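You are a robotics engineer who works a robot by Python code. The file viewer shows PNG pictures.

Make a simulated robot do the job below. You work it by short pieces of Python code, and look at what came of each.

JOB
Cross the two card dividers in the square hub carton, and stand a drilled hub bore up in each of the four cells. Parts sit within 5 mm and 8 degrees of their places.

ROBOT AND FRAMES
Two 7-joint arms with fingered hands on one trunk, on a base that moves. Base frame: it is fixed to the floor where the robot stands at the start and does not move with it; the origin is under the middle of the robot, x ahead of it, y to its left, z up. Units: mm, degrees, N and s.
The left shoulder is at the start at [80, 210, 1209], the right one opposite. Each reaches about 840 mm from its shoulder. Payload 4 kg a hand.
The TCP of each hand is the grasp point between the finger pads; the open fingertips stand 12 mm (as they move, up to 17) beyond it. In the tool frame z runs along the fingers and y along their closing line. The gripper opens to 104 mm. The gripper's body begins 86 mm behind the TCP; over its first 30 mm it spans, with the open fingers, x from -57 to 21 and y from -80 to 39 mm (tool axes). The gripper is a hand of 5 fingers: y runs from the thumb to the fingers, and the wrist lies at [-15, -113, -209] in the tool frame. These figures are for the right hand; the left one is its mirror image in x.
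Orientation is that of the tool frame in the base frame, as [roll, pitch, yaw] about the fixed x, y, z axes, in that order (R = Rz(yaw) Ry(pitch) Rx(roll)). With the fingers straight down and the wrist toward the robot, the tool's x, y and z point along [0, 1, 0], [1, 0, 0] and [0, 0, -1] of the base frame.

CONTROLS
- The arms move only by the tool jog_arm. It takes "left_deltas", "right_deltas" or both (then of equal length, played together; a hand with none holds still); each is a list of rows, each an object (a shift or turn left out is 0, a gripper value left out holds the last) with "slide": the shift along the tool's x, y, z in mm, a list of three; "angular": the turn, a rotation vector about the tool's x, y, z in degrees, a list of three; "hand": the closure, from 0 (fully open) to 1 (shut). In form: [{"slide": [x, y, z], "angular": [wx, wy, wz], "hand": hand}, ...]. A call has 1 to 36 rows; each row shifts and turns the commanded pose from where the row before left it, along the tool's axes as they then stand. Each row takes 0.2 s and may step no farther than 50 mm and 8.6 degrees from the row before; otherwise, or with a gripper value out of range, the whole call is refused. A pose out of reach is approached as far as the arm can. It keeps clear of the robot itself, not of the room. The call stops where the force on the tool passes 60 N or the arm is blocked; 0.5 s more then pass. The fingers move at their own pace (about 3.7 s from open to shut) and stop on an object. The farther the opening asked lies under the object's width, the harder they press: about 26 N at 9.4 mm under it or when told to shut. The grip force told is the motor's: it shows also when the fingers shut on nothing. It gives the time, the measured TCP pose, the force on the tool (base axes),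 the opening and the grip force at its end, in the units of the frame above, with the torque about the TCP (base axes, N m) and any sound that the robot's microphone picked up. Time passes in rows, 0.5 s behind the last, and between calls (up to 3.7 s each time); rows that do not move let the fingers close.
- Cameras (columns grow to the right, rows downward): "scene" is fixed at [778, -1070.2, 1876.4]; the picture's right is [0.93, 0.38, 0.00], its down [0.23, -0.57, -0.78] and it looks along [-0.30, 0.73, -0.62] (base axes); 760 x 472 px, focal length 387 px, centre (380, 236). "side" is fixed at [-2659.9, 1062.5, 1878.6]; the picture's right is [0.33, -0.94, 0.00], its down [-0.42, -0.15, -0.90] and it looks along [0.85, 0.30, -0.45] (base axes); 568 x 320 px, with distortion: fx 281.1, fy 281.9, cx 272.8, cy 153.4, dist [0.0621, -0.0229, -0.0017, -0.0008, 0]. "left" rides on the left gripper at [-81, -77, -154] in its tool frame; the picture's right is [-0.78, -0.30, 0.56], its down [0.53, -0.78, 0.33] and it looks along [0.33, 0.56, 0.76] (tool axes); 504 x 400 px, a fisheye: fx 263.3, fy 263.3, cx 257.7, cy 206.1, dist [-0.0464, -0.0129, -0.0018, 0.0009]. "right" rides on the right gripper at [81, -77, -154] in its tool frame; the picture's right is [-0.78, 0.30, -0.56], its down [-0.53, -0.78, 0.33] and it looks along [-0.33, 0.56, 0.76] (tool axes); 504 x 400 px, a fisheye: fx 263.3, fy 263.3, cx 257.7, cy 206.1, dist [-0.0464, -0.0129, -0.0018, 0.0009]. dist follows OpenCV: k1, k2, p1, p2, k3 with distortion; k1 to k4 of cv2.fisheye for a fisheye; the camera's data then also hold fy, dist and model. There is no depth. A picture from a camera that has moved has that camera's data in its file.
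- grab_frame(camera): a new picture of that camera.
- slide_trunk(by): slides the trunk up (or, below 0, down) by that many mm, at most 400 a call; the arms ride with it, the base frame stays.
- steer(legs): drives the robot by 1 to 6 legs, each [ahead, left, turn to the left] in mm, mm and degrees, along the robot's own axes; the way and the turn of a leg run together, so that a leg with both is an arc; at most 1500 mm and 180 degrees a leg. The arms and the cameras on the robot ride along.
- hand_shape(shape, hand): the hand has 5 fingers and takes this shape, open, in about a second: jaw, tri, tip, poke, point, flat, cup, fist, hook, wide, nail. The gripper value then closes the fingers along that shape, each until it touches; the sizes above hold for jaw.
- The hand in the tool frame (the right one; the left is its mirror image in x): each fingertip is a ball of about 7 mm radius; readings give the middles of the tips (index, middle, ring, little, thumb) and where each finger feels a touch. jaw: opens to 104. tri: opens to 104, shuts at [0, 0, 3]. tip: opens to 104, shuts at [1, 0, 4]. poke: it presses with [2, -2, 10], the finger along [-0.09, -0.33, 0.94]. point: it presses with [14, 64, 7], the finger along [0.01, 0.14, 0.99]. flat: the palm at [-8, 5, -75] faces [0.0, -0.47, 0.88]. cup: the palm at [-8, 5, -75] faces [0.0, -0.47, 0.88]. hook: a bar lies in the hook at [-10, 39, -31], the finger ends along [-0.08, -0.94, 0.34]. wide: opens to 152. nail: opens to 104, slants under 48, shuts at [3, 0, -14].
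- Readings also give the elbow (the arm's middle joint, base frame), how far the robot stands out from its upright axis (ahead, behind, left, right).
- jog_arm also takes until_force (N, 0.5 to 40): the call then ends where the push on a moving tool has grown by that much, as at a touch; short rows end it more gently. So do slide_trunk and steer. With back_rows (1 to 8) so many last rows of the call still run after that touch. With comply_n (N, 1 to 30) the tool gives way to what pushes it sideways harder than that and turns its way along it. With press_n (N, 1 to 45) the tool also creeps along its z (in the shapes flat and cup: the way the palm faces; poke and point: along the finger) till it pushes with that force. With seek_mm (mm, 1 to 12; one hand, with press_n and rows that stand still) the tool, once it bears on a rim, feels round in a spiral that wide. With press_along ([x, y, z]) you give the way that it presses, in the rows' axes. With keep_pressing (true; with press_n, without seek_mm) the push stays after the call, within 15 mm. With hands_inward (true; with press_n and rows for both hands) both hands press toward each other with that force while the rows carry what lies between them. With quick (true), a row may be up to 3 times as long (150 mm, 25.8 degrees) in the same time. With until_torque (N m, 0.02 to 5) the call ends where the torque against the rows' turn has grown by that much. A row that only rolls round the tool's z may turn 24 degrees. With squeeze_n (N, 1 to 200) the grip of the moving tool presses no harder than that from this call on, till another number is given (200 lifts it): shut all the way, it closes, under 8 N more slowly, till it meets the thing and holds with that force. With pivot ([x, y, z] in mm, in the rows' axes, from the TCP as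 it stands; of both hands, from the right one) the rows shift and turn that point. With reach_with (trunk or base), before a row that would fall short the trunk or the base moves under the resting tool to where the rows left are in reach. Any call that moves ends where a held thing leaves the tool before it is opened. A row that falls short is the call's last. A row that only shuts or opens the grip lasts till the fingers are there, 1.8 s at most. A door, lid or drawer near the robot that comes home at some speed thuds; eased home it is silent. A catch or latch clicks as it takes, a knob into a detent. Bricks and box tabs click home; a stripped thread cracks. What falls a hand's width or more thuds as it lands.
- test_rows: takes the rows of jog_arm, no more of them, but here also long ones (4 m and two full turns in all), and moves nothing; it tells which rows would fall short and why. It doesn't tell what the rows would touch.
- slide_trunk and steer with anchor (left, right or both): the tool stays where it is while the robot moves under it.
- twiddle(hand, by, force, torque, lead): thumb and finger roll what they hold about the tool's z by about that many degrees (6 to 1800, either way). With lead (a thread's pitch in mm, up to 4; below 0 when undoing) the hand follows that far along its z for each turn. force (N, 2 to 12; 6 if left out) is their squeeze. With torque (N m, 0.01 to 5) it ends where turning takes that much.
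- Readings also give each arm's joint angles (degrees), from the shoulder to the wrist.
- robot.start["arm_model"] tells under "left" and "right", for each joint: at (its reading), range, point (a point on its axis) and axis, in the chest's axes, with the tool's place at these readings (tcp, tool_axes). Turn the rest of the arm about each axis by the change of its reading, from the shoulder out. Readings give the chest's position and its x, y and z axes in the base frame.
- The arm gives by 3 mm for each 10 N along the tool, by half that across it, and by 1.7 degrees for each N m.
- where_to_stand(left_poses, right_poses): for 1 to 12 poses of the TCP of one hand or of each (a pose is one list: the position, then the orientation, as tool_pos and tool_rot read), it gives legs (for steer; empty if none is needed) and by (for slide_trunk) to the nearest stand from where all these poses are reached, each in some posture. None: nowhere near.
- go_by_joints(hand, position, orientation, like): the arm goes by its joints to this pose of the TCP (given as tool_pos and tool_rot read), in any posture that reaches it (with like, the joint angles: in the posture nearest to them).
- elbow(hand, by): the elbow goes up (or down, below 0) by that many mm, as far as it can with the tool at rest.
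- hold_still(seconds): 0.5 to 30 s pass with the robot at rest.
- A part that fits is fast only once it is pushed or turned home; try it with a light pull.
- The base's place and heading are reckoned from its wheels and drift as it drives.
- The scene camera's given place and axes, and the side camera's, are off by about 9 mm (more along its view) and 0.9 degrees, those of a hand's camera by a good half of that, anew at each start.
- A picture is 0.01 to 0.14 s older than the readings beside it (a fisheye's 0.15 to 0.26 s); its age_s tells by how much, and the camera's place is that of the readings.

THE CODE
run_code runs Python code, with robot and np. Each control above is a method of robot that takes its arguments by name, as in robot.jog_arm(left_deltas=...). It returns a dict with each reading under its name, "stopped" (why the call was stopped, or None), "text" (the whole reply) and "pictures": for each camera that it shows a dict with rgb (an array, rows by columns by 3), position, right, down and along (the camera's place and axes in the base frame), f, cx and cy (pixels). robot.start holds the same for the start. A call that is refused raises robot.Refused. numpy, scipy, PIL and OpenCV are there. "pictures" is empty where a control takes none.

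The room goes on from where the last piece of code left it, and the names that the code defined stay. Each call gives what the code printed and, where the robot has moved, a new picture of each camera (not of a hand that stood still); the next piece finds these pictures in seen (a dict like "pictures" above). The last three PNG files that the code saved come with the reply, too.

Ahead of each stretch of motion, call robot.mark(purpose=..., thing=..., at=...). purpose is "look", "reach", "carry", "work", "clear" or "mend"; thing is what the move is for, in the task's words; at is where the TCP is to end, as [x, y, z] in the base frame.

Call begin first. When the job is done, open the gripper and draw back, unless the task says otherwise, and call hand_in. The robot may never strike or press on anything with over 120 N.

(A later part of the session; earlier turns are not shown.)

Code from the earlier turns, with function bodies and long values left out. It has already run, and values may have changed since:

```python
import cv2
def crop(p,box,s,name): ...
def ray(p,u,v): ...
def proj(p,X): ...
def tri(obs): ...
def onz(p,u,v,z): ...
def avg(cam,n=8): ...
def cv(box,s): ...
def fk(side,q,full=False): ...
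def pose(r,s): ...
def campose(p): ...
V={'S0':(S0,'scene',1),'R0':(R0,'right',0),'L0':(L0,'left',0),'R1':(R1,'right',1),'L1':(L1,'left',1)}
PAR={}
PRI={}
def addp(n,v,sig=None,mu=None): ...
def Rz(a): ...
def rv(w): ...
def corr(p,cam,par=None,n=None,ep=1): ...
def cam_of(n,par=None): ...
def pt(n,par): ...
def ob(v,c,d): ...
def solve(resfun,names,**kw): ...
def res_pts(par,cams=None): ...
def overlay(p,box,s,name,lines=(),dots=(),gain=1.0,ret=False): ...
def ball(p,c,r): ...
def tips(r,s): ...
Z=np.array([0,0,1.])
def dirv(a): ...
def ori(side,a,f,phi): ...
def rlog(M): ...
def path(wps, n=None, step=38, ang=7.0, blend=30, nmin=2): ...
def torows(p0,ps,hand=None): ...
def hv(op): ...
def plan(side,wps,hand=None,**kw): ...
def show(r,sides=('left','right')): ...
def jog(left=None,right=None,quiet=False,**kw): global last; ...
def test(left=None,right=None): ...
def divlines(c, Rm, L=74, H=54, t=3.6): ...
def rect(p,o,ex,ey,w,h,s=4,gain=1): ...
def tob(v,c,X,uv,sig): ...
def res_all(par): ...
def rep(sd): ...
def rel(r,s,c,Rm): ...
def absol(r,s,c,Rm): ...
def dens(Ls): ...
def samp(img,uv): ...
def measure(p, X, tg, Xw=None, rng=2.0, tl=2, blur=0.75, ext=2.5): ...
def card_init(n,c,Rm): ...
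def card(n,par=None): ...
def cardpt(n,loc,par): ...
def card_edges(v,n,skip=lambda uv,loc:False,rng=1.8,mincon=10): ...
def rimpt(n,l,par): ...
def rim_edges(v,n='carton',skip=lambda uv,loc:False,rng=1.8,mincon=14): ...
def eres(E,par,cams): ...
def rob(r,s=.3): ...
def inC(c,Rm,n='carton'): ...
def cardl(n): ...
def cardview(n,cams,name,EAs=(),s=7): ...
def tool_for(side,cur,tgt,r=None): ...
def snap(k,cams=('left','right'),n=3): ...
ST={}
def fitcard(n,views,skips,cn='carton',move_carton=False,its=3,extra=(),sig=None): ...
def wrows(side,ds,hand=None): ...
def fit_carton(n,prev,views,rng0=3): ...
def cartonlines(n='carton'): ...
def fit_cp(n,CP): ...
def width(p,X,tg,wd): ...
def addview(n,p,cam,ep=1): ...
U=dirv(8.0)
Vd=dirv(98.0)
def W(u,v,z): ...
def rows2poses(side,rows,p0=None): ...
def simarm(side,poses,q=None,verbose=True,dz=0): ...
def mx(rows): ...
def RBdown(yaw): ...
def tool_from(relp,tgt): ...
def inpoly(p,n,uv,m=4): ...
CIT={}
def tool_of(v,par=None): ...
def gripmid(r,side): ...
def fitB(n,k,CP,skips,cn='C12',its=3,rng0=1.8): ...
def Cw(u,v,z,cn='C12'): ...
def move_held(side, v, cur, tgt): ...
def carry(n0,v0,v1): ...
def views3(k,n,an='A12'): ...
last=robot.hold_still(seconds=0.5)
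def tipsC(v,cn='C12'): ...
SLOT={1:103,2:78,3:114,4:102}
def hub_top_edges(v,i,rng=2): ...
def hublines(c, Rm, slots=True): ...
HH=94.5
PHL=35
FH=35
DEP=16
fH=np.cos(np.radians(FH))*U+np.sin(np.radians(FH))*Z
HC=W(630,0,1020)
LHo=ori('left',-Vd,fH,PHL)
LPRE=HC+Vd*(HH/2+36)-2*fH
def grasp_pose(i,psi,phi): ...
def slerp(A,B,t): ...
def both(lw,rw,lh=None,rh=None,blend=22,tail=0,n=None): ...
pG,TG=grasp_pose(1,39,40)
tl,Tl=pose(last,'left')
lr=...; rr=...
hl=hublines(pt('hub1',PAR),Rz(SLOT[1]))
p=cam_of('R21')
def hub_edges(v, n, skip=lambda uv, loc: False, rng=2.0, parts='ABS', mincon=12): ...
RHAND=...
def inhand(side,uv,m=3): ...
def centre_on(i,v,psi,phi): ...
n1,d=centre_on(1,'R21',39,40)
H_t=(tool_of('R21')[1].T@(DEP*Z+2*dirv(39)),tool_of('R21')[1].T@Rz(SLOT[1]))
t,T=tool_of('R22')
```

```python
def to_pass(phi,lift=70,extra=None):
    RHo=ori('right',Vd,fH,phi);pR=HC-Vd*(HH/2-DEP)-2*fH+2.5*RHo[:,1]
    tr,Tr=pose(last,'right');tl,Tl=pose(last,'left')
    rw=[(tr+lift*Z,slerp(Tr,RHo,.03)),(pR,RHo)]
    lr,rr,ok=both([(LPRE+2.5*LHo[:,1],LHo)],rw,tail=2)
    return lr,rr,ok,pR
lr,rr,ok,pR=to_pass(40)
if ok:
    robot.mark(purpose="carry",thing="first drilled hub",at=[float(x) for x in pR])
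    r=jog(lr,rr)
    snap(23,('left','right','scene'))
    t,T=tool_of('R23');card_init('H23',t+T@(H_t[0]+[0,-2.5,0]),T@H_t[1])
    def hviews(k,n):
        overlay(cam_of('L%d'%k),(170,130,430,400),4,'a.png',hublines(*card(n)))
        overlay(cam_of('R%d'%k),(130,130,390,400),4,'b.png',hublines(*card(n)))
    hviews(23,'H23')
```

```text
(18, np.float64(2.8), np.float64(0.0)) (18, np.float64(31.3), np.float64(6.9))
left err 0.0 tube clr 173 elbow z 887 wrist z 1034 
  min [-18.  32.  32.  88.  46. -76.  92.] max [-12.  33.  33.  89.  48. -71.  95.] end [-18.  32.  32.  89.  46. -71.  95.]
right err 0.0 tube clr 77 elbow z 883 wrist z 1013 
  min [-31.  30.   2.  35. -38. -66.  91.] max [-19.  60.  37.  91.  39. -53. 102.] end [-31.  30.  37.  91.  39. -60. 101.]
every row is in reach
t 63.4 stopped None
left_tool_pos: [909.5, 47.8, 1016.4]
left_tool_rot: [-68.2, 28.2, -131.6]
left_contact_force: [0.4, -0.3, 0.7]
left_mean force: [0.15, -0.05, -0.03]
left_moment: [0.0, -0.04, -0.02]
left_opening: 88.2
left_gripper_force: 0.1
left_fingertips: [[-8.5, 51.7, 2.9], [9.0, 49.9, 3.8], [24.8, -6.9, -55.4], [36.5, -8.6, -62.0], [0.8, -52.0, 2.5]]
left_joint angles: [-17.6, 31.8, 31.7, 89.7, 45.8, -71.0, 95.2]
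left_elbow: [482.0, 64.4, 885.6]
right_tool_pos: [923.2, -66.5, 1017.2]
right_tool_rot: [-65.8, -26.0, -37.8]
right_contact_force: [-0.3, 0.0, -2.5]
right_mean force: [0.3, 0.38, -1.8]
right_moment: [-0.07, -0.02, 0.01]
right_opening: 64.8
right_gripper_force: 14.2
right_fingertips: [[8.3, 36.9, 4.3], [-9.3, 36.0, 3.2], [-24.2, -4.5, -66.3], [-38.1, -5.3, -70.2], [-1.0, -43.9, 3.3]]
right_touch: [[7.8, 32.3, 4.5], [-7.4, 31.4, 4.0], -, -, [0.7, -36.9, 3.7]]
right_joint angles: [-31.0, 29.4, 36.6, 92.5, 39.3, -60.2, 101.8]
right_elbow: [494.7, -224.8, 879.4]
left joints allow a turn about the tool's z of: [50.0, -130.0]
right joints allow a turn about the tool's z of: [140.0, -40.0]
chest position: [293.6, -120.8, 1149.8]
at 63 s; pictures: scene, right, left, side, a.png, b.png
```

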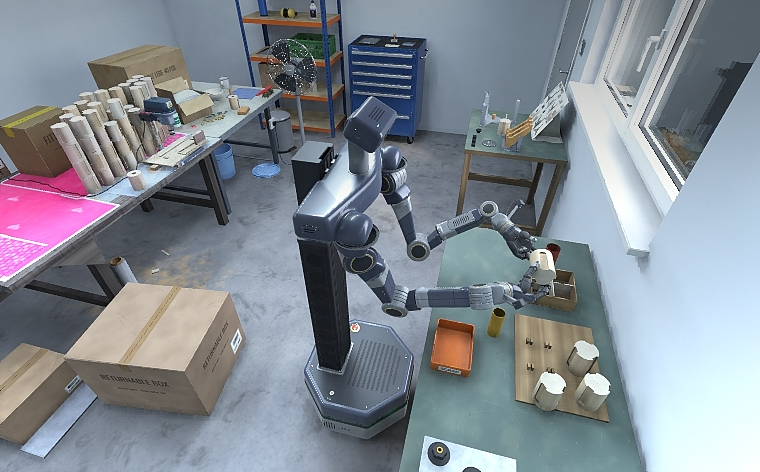

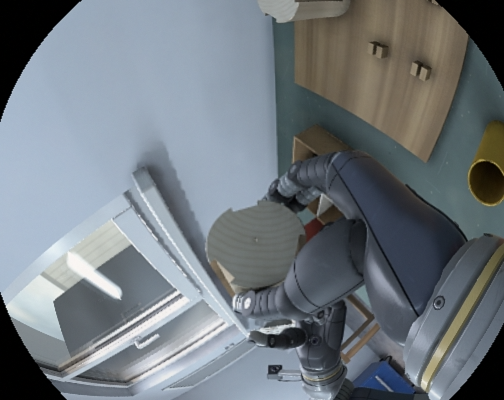

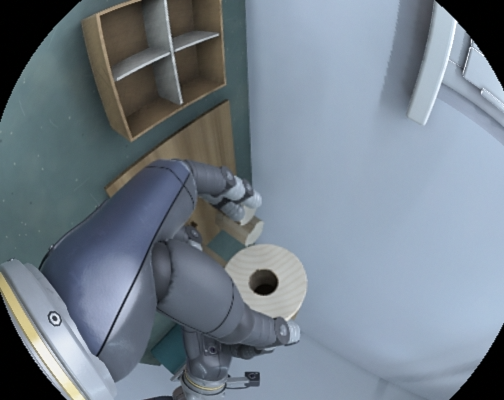

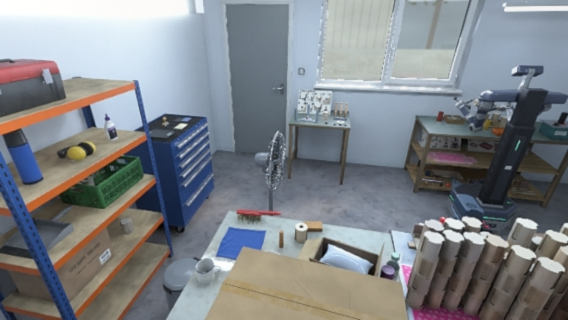

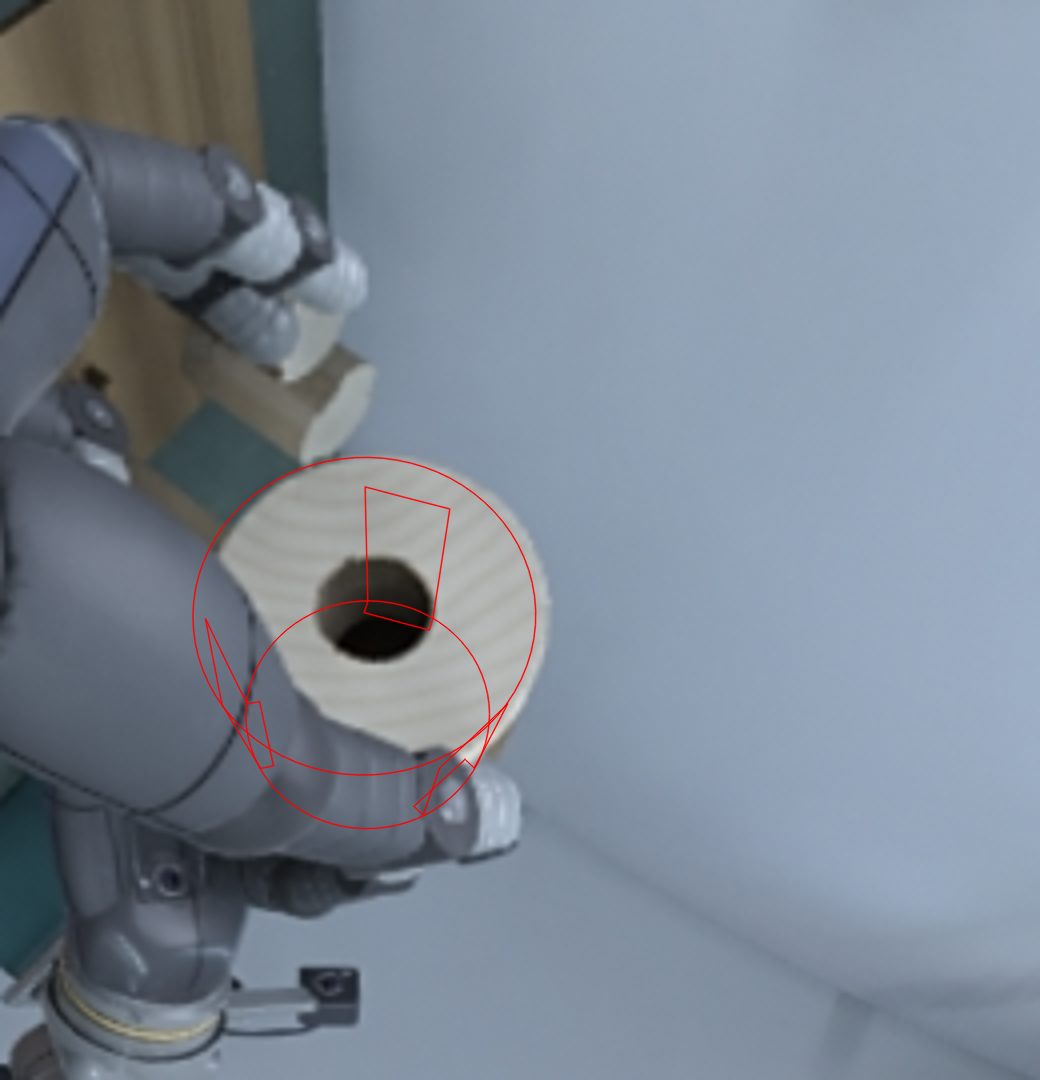

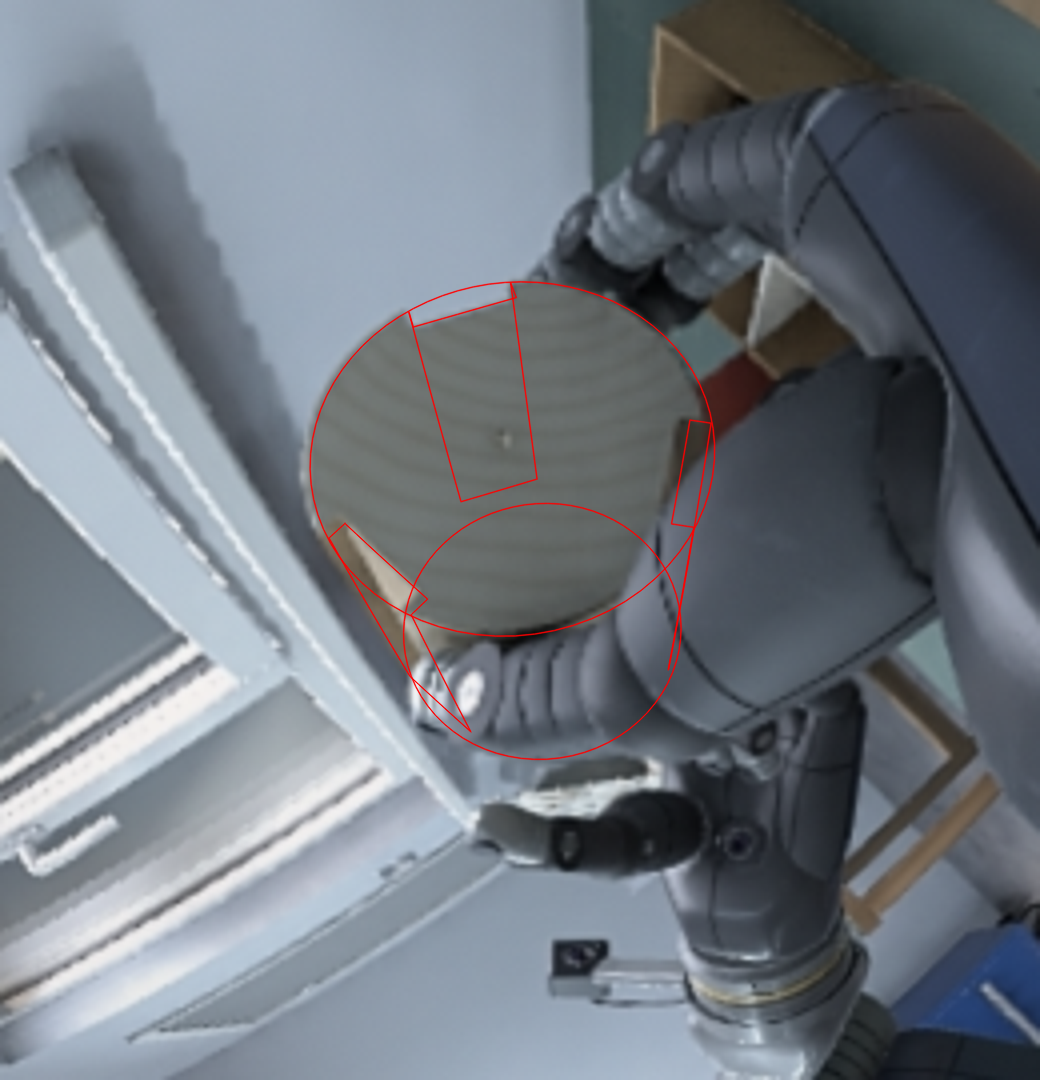

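```python
LHAND=np.array([(303,322),(275,316),(245,305),(232,285),(222,265),(205,250),(200,225),(215,205),(197,195),(190,160),(150,160),(0,260),(0,400),(120,380),(157,308),(200,335),(260,350),(300,345)],np.float32)
def inL(uv,poly=LHAND,m=3): return cv2.pointPolygonTest(poly,(float(uv[0]),float(uv[1])),True)>-m
def fithub(n,spec,rngs=(4,2.2,1.8),cn=None,extra=None,free_n=True):
    vs_=[s_[0] for s_ in spec]
    for rg in rngs:
        EH=[hub_edges(v,n,sk,rg if v[0]!='S' else min(rg,2),pa) for v,pa,sk in spec]
        ER=[rim_edges(v,cn,rng=min(rg,3)) for v in vs_ if v[0]!='S'] if cn else []
        EE=[E for E in EH+ER if len(E[2])]
        def f(par):
            cams={v:cam_of(v,par) for v in vs_}
            return np.concatenate([rob(eres(E,par,cams),max(.3,rg/6)*(1.5 if E[0][0]=='S' else 1)) for E in EE]+([extra(par)] if extra else []))
        s,sd=solve(f,[n]+['n_'+v for v in vs_ if 'n_'+v in PAR and free_n])
    cams={v:cam_of(v) for v in vs_}
    print([(E[0],len(E[2]),round(float(np.median(abs(eres(E,PAR,cams)))),2)) for E in EE])
    for k in sd: print(k,PAR[k],sd[k])
    return EH
def take(k):
    n='H%d'%k;PRI[n]=(np.zeros(6),np.array([3,3,3,4,4,.01]))
    fithub(n,[('L%d'%k,'B',lambda uv,l:inL(uv)),('R%d'%k,'A',lambda uv,l:inhand('right',uv))])
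    c,Rm=card(n);a=Rm[:,2];f=fH-a*(a@fH);f/=np.linalg.norm(f);TG=ori('left',a,f,PHL)
    pG=c-a*(HH-DEP)-1.8*f+2.5*TG[:,1];t,T=tool_of('L%d'%k);p,R=pose(last,'left')
    print('move',[(pG-t)@x for x in (fH,TG[:,1],Vd)],rlog(T.T@TG))
    return (p+R@T.T@(pG-t),R@T.T@TG),(TG.T@(c-pG),TG.T@Rm)
tg,HL_t=take(23);hviews(23,'H23')
```

```text
[('L23', 27, 0.08), ('R23', 15, 0.16)]
H23 [ 0.17 -0.66 -0.1  -0.85 -0.93  0.  ] [0.71 0.89 0.75 0.86 0.59 0.01]
n_L23 [-0.21  0.02  0.07 -0.   -0.04  0.01] [0.58 0.58 0.56 0.13 0.13 0.13]
n_R23 [-0.18  0.07  0.03 -0.01 -0.03  0.01] [0.56 0.56 0.58 0.12 0.13 0.13]
move [np.float64(-0.2846108666509625), np.float64(-0.11572050457526477), np.float64(-51.685762679023014)] [-0.36  0.92  0.34]
at 63 s; pictures: a.png, b.png
```

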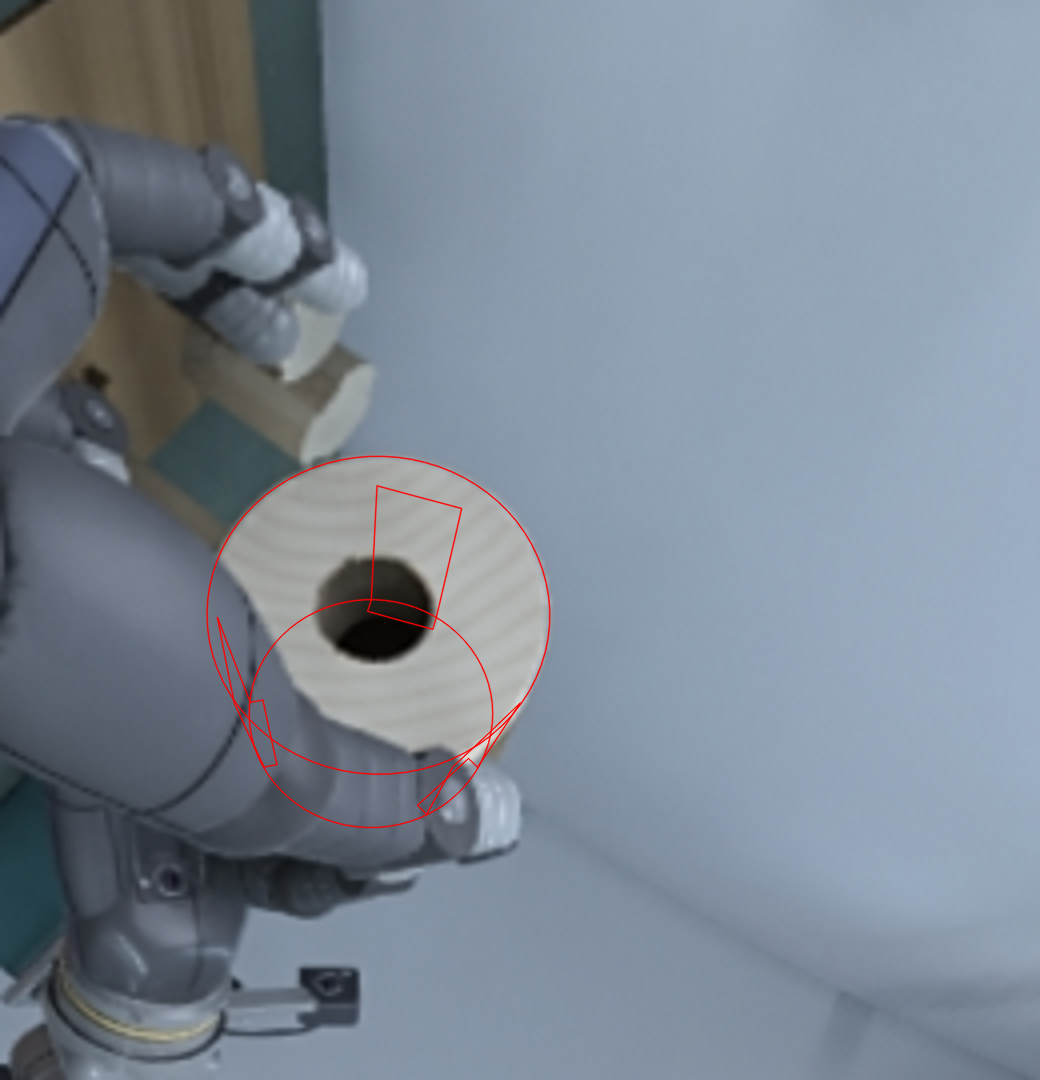

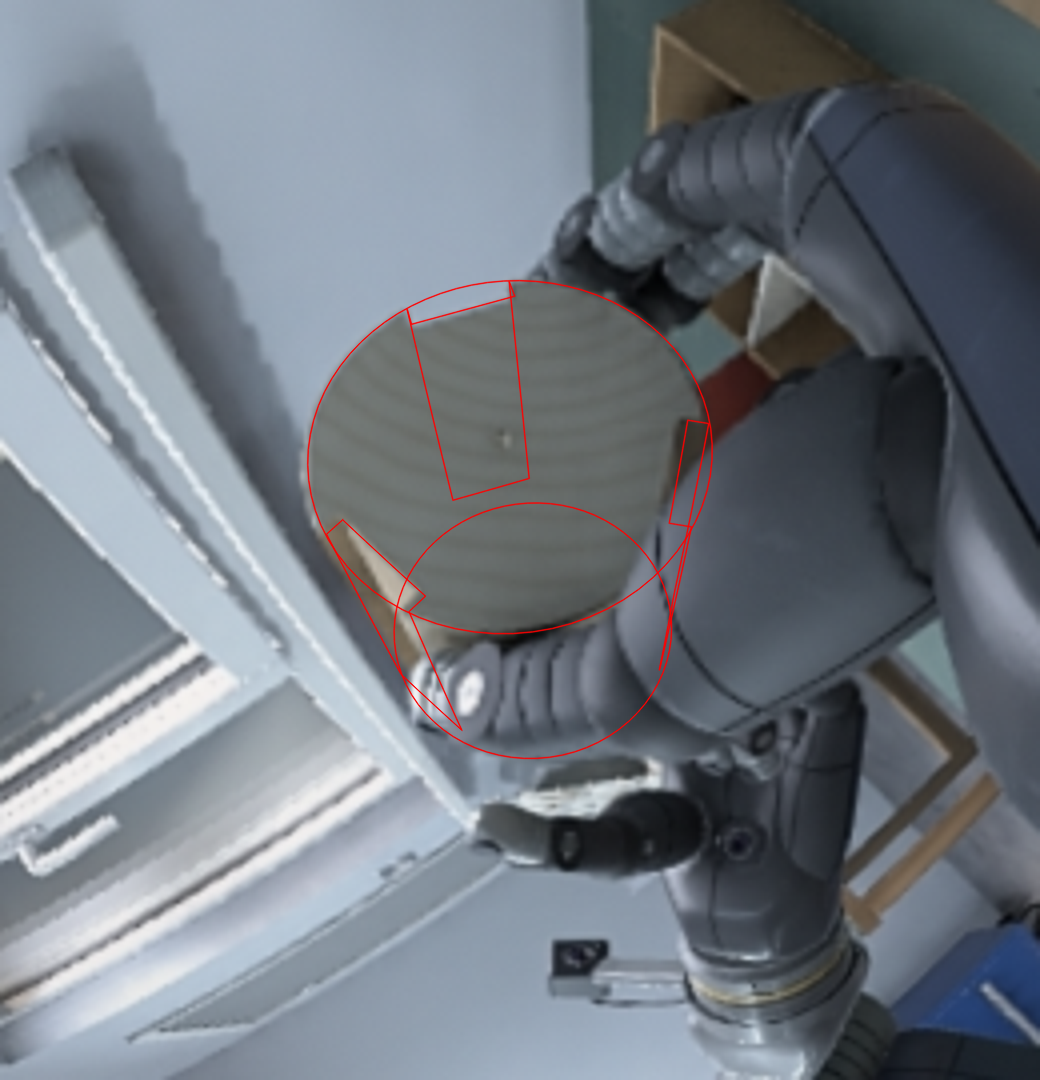

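```python
robot.mark(purpose="reach",thing="first drilled hub",at=[float(x) for x in tg[0]])
r=jog(left=plan('left',[tg],hand=hv(80),n=5)+[{'hand':1.0}],squeeze_n=14)
print(r['right_contact_force'],r['right_touch'])
def virt(side,p,R):
    q={k:V['L23'][0][k] for k in ('f','cx','cy','fy','dist','model')};C=R@CIT[side][1]
    q.update(position=p+R@CIT[side][0],right=C[:,0],down=C[:,1],along=C[:,2]);return q
CELL={'FR':(38.2,-37.9),'FL':(37.8,39.2),'NR':(-38.9,-39.0),'NL':(-39.3,38.3)}
tr,Tr=pose(last,'right')
for psi,phi in ((14,48),(82,40)):
    pG,TG=grasp_pose(2,psi,phi);print(psi)
    ps=path([(tr,Tr),(tr-45*Vd,slerp(Tr,TG,.04)),(pG+64*Z,TG),(pG,TG)],blend=22)
    simarm('right',ps)
    for p_,R_ in ps[::2]:
        q=virt('right',p_,R_);X=np.array([Cw(*CELL['FR'],830),Cw(*CELL['FR'],920)]);print(p_.round(),proj(q,X).round().tolist(),round(np.linalg.norm(X[0]-q['position'])))
```

```text
t 66.5 stopped None
left_tool_pos: [917.4, -3.9, 1015.4]
left_tool_rot: [-68.8, 28.3, -131.9]
left_contact_force: [-0.8, 0.1, -0.7]
left_moment: [0.03, -0.01, 0.01]
left_opening: 63.0
left_gripper_force: 14.2
left_fingertips: [[-8.9, 33.7, 4.1], [8.5, 35.1, 3.9], [24.6, -7.2, -60.5], [36.5, -7.0, -66.4], [0.1, -43.6, 2.7]]
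left_touch: [[-8.0, 29.8, 2.9], [8.0, 29.3, 3.9], -, -, [0.1, -38.4, 3.6]]
left_joint angles: [-23.8, 31.4, 29.3, 89.7, 41.2, -64.5, 99.6]
left_elbow: [475.0, 48.0, 886.4]
left joints allow a turn about the tool's z of: [50.0, -130.0]
chest position: [293.6, -121.0, 1149.8]
[-0.3, 0.5, -1.0] [[9.2, 32.4, 4.3], [-7.5, 30.9, 4.1], None, None, [0.9, -36.7, 3.3]]
14
right err 0.0 tube clr 59 elbow z 883 wrist z 978 
  min [-29.  30.   5.  25. -58. -69.  99.] max [-15.  61.  37.  93.  39. -56. 134.] end [-15.  60.   5.  25. -58. -56. 134.]
[ 926.  -80. 1017.] [[299.0, 180.0], [258.0, 207.0]] 460
[ 945. -117. 1008.] [[284.0, 226.0], [246.0, 250.0]] 485
[ 971. -128.  992.] [[265.0, 275.0], [226.0, 298.0]] 479
[ 997. -139.  976.] [[245.0, 323.0], [205.0, 344.0]] 463
[1024. -150.  959.] [[225.0, 370.0], [184.0, 389.0]] 439
[1050. -161.  943.] [[206.0, 415.0], [163.0, 434.0]] 408
[1076. -172.  927.] [[189.0, 460.0], [145.0, 476.0]] 369
[1098. -181.  892.] [[171.0, 499.0], [124.0, 510.0]] 317
[1098. -181.  849.] [[151.0, 505.0], [95.0, 509.0]] 288
82
right err 0.0 tube clr 78 elbow z 883 wrist z 1000 
  min [-28.  31.  10.  17.  25. -73.   2.] max [  6.  67.  37.  91.  42. -44.  99.] end [  6.  67.  12.  17.  28. -44.   2.]
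[ 926.  -80. 1017.] [[299.0, 179.0], [258.0, 205.0]] 459
[ 944. -117. 1009.] [[287.0, 212.0], [245.0, 233.0]] 483
[ 969. -127.  994.] [[265.0, 242.0], [221.0, 256.0]] 480
[ 993. -137.  979.] [[236.0, 267.0], [191.0, 274.0]] 475
[1018. -148.  963.] [[201.0, 286.0], [155.0, 285.0]] 465
[1042. -158.  948.] [[160.0, 296.0], [115.0, 287.0]] 451
[1067. -169.  933.] [[116.0, 297.0], [72.0, 280.0]] 432
[1091. -179.  918.] [[71.0, 287.0], [29.0, 259.0]] 410
[1099. -183.  863.] [[34.0, 265.0], [-8.0, 225.0]] 372
at 66 s; pictures: scene, left, side
```

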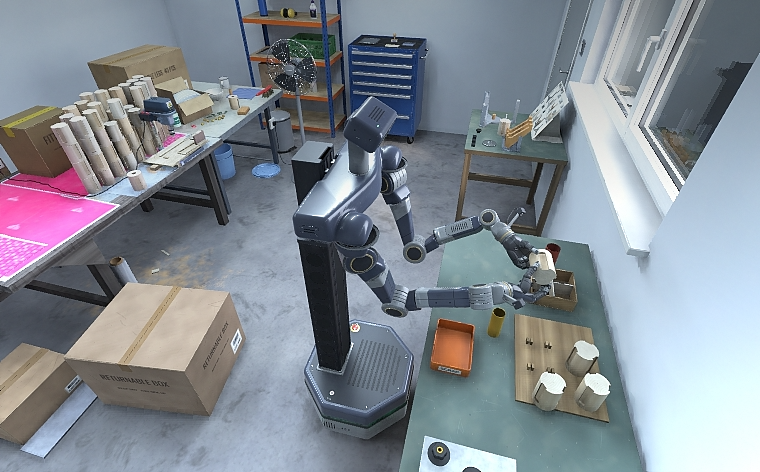

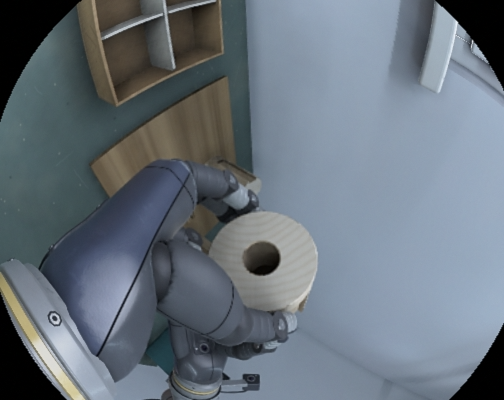

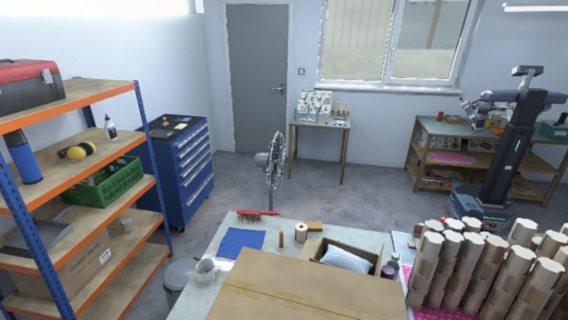

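```python
robot.mark(purpose="clear",thing="first drilled hub",at=[1000,-200,965])
r=jog(right=[{'hand':hv(86)}],quiet=True);print(r['stopped'],r['left_touch'],r['left_opening'])
def place_plan(cell,psiL,wait_p,wait_psi,HLt,cn='C12',zb=832):
    TL=ori('left',-Z,dirv(psiL),PHL);cb=Cw(*CELL[cell],zb,cn);pL=cb-TL@HLt[0]
    tr,Tr=pose(last,'right');tl,Tl=pose(last,'left')
    RWt=slerp(Tr,ori('right',-Z,dirv(wait_psi),40),.65)
    print(proj(virt('right',np.array(wait_p),RWt),np.array([cb,cb+94*Z])).round())
    lr,rr,ok=both([(tl+25*Vd,slerp(Tl,TL,.02)),(pL+45*Z-10*U,slerp(Tl,TL,.9)),(pL,TL)],[(tr-35*Vd,slerp(Tr,RWt,.02)),(wait_p,RWt)],tail=2)
    return lr,rr,ok,pL
gm=gripmid(last,'left');HL_t=(HL_t[0]+[0,gm[1]+2.5,0],HL_t[1])
lr,rr,ok,pL=place_plan('FR',-39,[1000,-200,965],62,HL_t)
def lowest(lr,HLt):
    o=[]
    for p_,R_ in rows2poses('left',lr):
        c=p_+R_@HLt[0];a=R_@HLt[1][:,2];o.append(np.r_[inC(c,np.eye(3),'C12')[0][:2],c[2]-35*np.hypot(a[0],a[1])].round())
    print(np.array(o).T)
lowest(lr,HL_t)
if ok:
    robot.mark(purpose="carry",thing="first drilled hub",at=[float(x) for x in pL-66*Z])
    r=jog(lr,rr)
    snap(24,('left','right','scene'))
    t,T=tool_of('L24');card_init('H24',t+T@HL_t[0],T@HL_t[1])
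    def hv3(k,n,cn='C12',ex=[]):
        L=hublines(*card(n))+cartonlines(cn)[:2]+ex
        overlay(cam_of('L%d'%k),(130,130,430,400),4,'a.png',L)
        uv=proj(cam_of('R%d'%k),card(n)[0]+30*Z)[0].astype(int);overlay(cam_of('R%d'%k),(uv[0]-70,uv[1]-60,uv[0]+70,uv[1]+60),8,'b.png',L)
        overlay(cam_of('S%d'%k),(515,235,600,320),11,'c.png',L)
    hv3(24,'H24')
```

```text
None [[-8.4, 30.9, 4.5], [8.1, 30.1, 3.5], None, None, [1.7, -39.0, 3.5]] 63.6
[[154. 310.]
 [110. 308.]]
(17, np.float64(24.8), np.float64(6.9)) (17, np.float64(19.8), np.float64(4.8))
left err 0.0 tube clr 114 elbow z 887 wrist z 1037 
  min [-22.  32.  -4.  47. -10. -74.  65.] max [ -6.  59.  29.  89.  42. -58.  98.] end [ -6.  58.  -4.  47. -10. -58.  66.]
right err 0.0 tube clr 76 elbow z 882 wrist z 1025 
  min [-29.  30.  20.  75.  19. -77.  55.] max [ -2.  46.  37.  91.  42. -61. 100.] end [ -2.  46.  20.  75.  19. -75.  55.]
every row is in reach
[[ -94.  -88.  -78.  -68.  -58.  -47.  -37.  -26.  -15.   -4.    7.   18.   29.   35.   38.   38.   38.]
 [-194. -180. -172. -164. -154. -144. -132. -120. -107.  -93.  -78.  -63.  -49.  -42.  -38.  -38.  -38.]
 [ 982.  972.  958.  945.  933.  922.  911.  902.  894.  887.  881.  876.  866.  844.  832.  832.  832.]]
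t 72.1 stopped None
left_tool_pos: [1042.1, 106.9, 913.2]
left_tool_rot: [179.9, 35.0, 141.0]
left_contact_force: [-0.2, 0.2, 0.5]
left_mean force: [0.53, 0.12, -0.1]
left_moment: [0.06, 0.0, 0.02]
left_opening: 63.6
left_gripper_force: 13.9
left_fingertips: [[-8.9, 33.7, 4.1], [8.5, 35.1, 3.9], [26.7, -4.2, -65.2], [37.2, -4.7, -70.5], [0.1, -43.6, 2.7]]
left_touch: [[-7.2, 29.7, 3.4], [7.5, 29.5, 3.9], -, -, [0.5, -38.9, 3.1]]
left_joint angles: [-6.3, 57.4, -3.5, 49.7, -9.9, -59.2, 65.7]
left_elbow: [581.7, 104.6, 969.5]
right_tool_pos: [1000.8, -199.1, 965.7]
right_tool_rot: [-137.8, -54.5, 24.6]
right_contact_force: [0.0, -0.4, -1.7]
right_mean force: [0.0, -0.22, 0.27]
right_moment: [0.0, 0.03, 0.02]
right_opening: 87.1
right_gripper_force: 0.0
right_fingertips: [[9.0, 49.9, 4.6], [-9.5, 50.2, 3.5], [-25.2, -6.5, -56.3], [-37.1, -7.7, -61.8], [-0.1, -51.3, 3.1]]
right_joint angles: [-2.4, 45.1, 19.9, 77.0, 18.9, -76.1, 56.1]
right_elbow: [598.3, -272.9, 927.1]
left joints allow a turn about the tool's z of: [100.0, -40.0]
right joints allow a turn about the tool's z of: [90.0, -120.0]
chest position: [296.2, -122.7, 1149.9]
at 72 s; pictures: scene, right, left, side, a.png, b.png, c.png
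```

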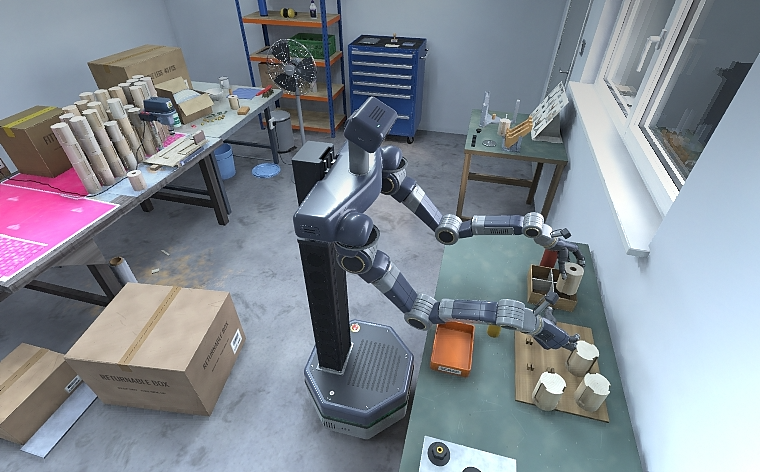

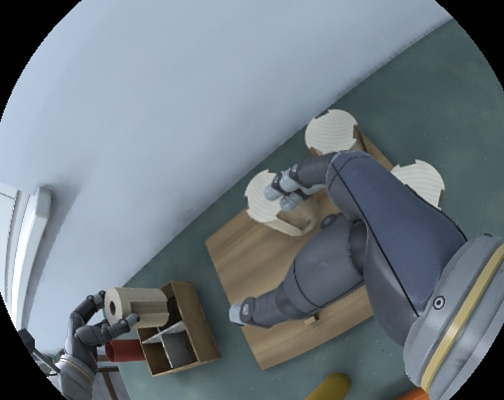

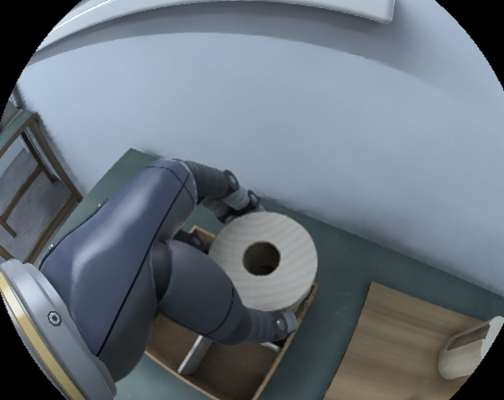

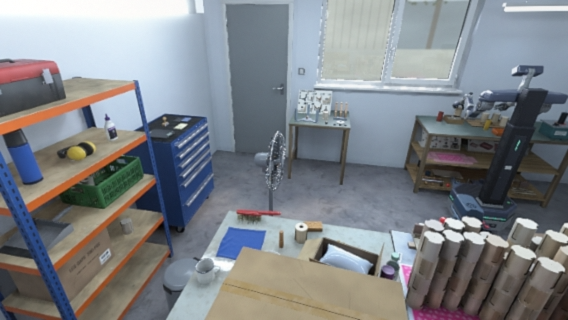

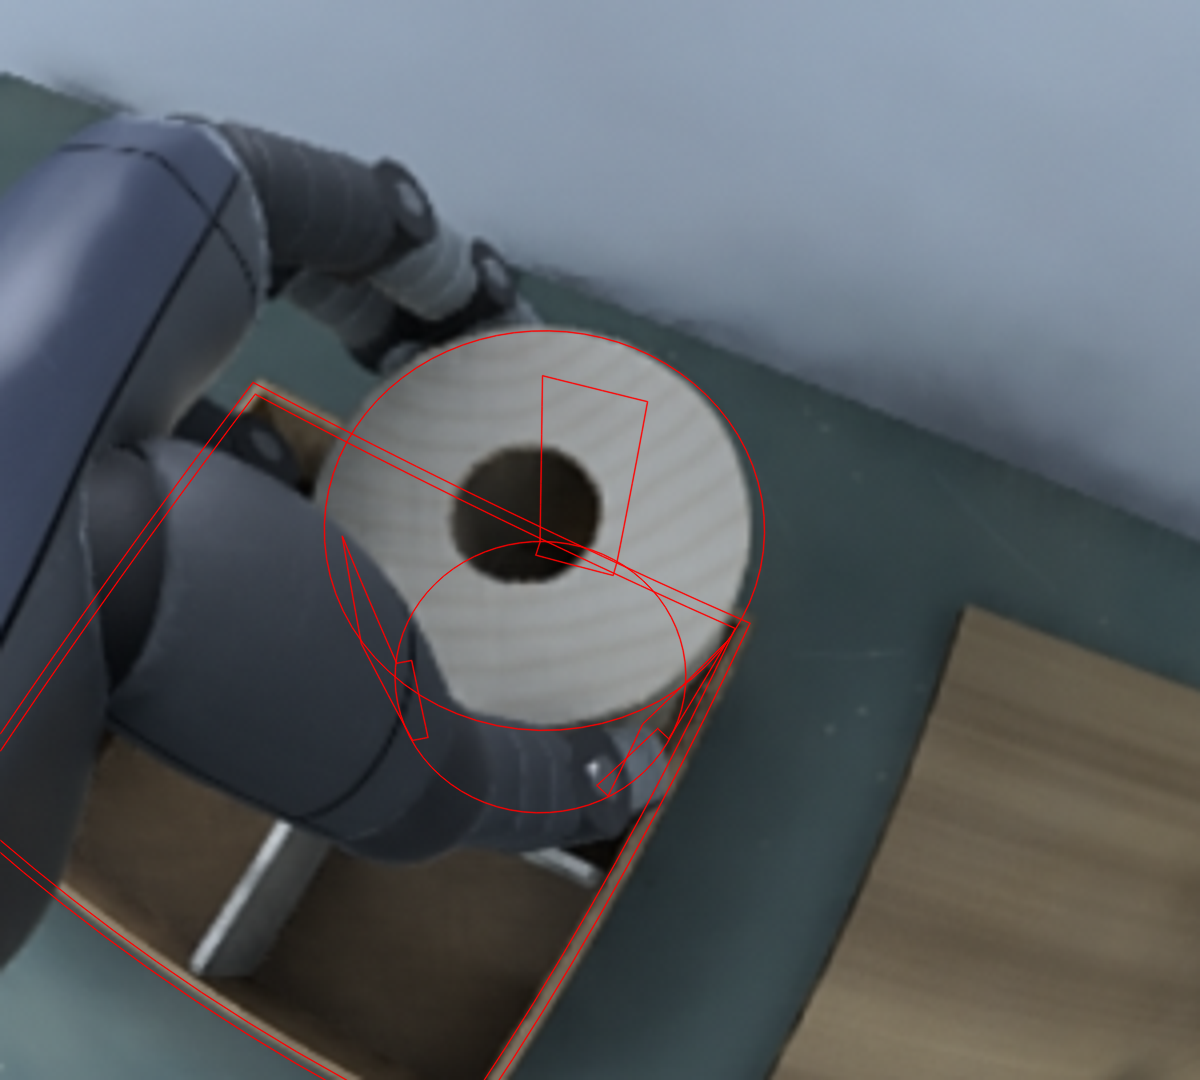

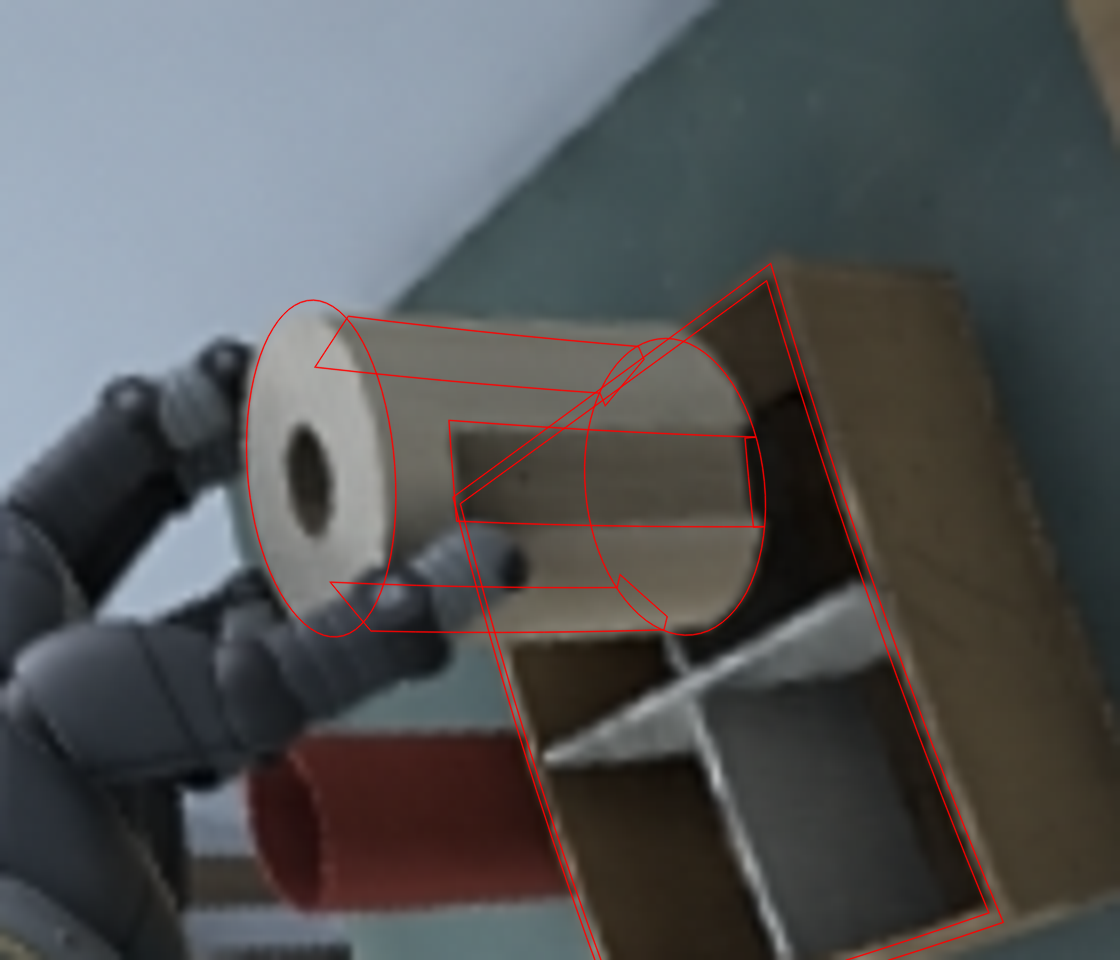

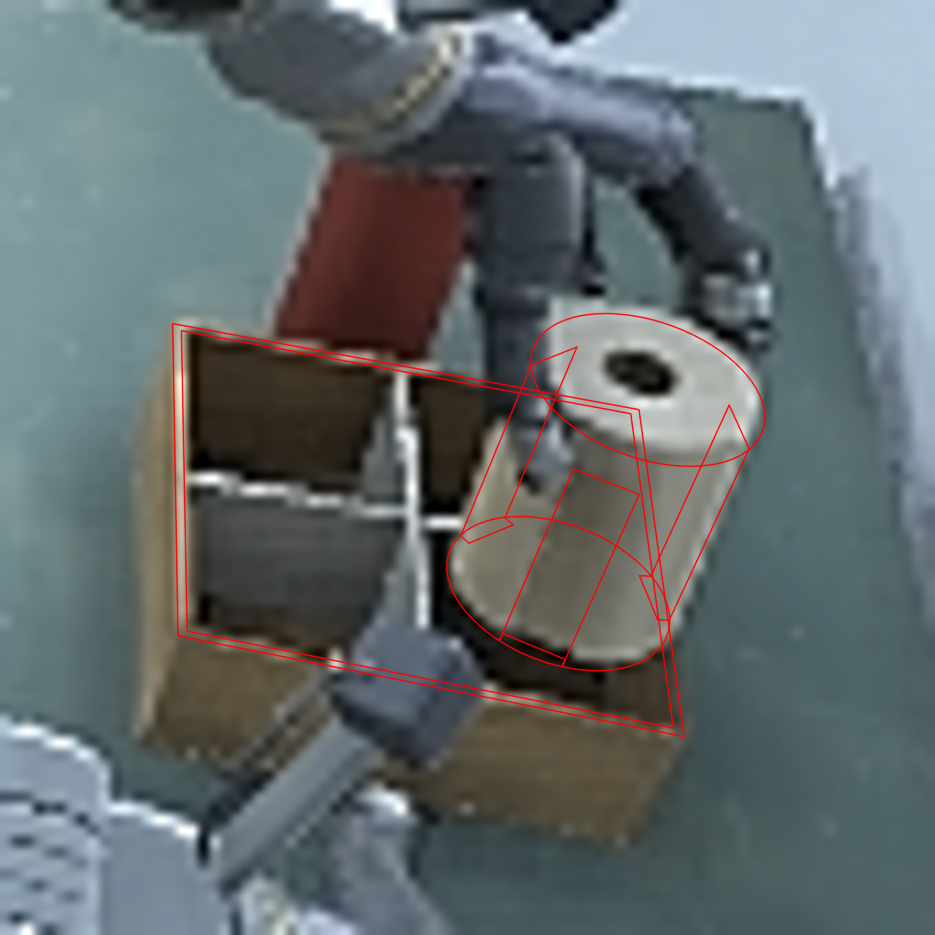

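```python
LH2=np.array([(299,312),(275,309),(245,303),(236,283),(224,268),(208,252),(200,225),(215,205),(197,195),(190,160),(150,160),(0,260),(0,400),(120,380),(157,308),(200,335),(260,350),(300,335)],np.float32)
addp('borer',[12.0],[1])
def bore_edges(v,n,rng=2.5):
    p=cam_of(v);c,Rm=card(n);out=[]
    for a in np.arange(0,360,15):
        m=measure(p,c+Rm@(PAR['borer'][0]*dirv(a)-HH*Z),Rm@dirv(a+90),rng=rng,tl=1)
        if m and m[2]>30 and m[3]<m[2]*.16: out.append((dirv(a),m[0],m[1]))
    def fn(par,l=np.array([o[0] for o in out])):
        c,Rm=card(n,par);return c+(l*par['borer'][0]-HH*Z)@Rm.T
    return (v,fn,np.array([o[1] for o in out]),np.array([o[2] for o in out]))
PLACED=[]
def hull_of(p,c,Rm):
    return cv2.convexHull(proj(p,np.vstack(hublines(c,Rm,False))).astype(np.float32))
def occl(v,k,n=None):
    # picture regions hidden by the left thumb and by hubs nearer to the camera than hub n
    p=cam_of(v);t,T=tool_of('L%d'%k);Hs=[]
    th=np.array(ST['L%d'%k]['left_fingertips'][4])
    if v[0]=='L': Hs.append(LH2)
    else: Hs.append(cv2.convexHull(proj(p,np.vstack([ball(p,t+T@q,r_) for q,r_ in ((th,10),(th+[0,-5,-27],14),(np.array([0,-45,-70.]),20))])).astype(np.float32)))
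    for m in PLACED:
        if n is None or np.linalg.norm((card(m)[0]-p['position'])[:2])<np.linalg.norm((card(n)[0]-p['position'])[:2]) and v[0]!='L': Hs.append(hull_of(p,*card(m)))
    return Hs
def hidden(Hs,uv,m=2.5): return any(cv2.pointPolygonTest(h,(float(uv[0]),float(uv[1])),True)>-m for h in Hs)
def fitplace(k,n,cn='C12',rngs=(4,2.5,1.8,1.6),sunk=False,free=()):
    PRI[n]=(np.zeros(6),np.array([5,5,3,4,4,.01]));vs_=[c_+str(k) for c_ in 'LRS']
    for v in vs_[:2]: PRI['n_'+v]=(np.zeros(6),np.array([1,1,1,.12,.12,.12]))
    for rg in rngs:
        EE=[]
        for v in vs_:
            Hs=occl(v,k,n);c,Rm=card(n)
            sk=lambda uv,l:hidden(Hs,uv) or (sunk and (c+Rm@l)[2]<824)
            EE.append(hub_edges(v,n,sk,rg if v[0]!='S' else min(rg,2),'B' if v[0]=='L' else 'ABS'))
            if v[0]!='S':
                H2=occl(v,k)+[hull_of(cam_of(v),*card(n))] if not sunk or v[0]=='L' else occl(v,k)[:1]
                EE.append(rim_edges(v,cn,lambda uv,l:hidden(H2,uv) and not(v[0]=='R' and (l[1]==-1)),rng=min(rg,3),mincon=9))
        if rg<3: EE.append(bore_edges(vs_[0],n))
        EE=[E for E in EE if len(E[2])]
        def f(par):
            cams={v:cam_of(v,par) for v in vs_}
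            return np.concatenate([rob(eres(E,par,cams),max(.3,rg/6)*(2 if E[0][0]=='S' else 1)) for E in EE])
        s,sd=solve(f,[n,'borer']+['n_'+v for v in vs_[:2]]+list(free))
    cams={v:cam_of(v) for v in vs_}
    print([(E[0],len(E[2]),round(float(np.median(abs(eres(E,PAR,cams)))),2)) for E in EE])
    for k_ in sd: print(k_,PAR[k_],sd[k_])
    c_,R_=inC(*card(n),cn);print('bottom',c_,'top',c_-HH*R_[:,2],'lean deg',np.degrees(-R_[:2,2]))
fitplace(24,'H24');hv3(24,'H24',ex=cardl('A12')+cardl('B20'))
```

```text
[('L24', 30, 0.13), ('L24', 21, 0.1), ('R24', 51, 0.15), ('R24', 37, 0.11), ('S24', 34, 0.26), ('L24', 24, 0.2)]
H24 [ 1.13 -0.87 -2.42  3.    1.83 -0.  ] [0.55 0.45 0.39 0.3  0.3  0.01]
borer [11.69] [0.09]
n_L24 [-1.05  0.04 -1.45 -0.08 -0.09  0.05] [0.47 0.48 0.41 0.1  0.1  0.1 ]
n_R24 [-1.08  0.82 -0.16 -0.06 -0.08 -0.05] [0.68 0.71 0.77 0.09 0.09 0.1 ]
bottom [ 39.56 -39.77 836.75] top [ 35.7  -35.53 931.06] lean deg [-2.34  2.57]
at 72 s; pictures: a.png, b.png, c.png
```

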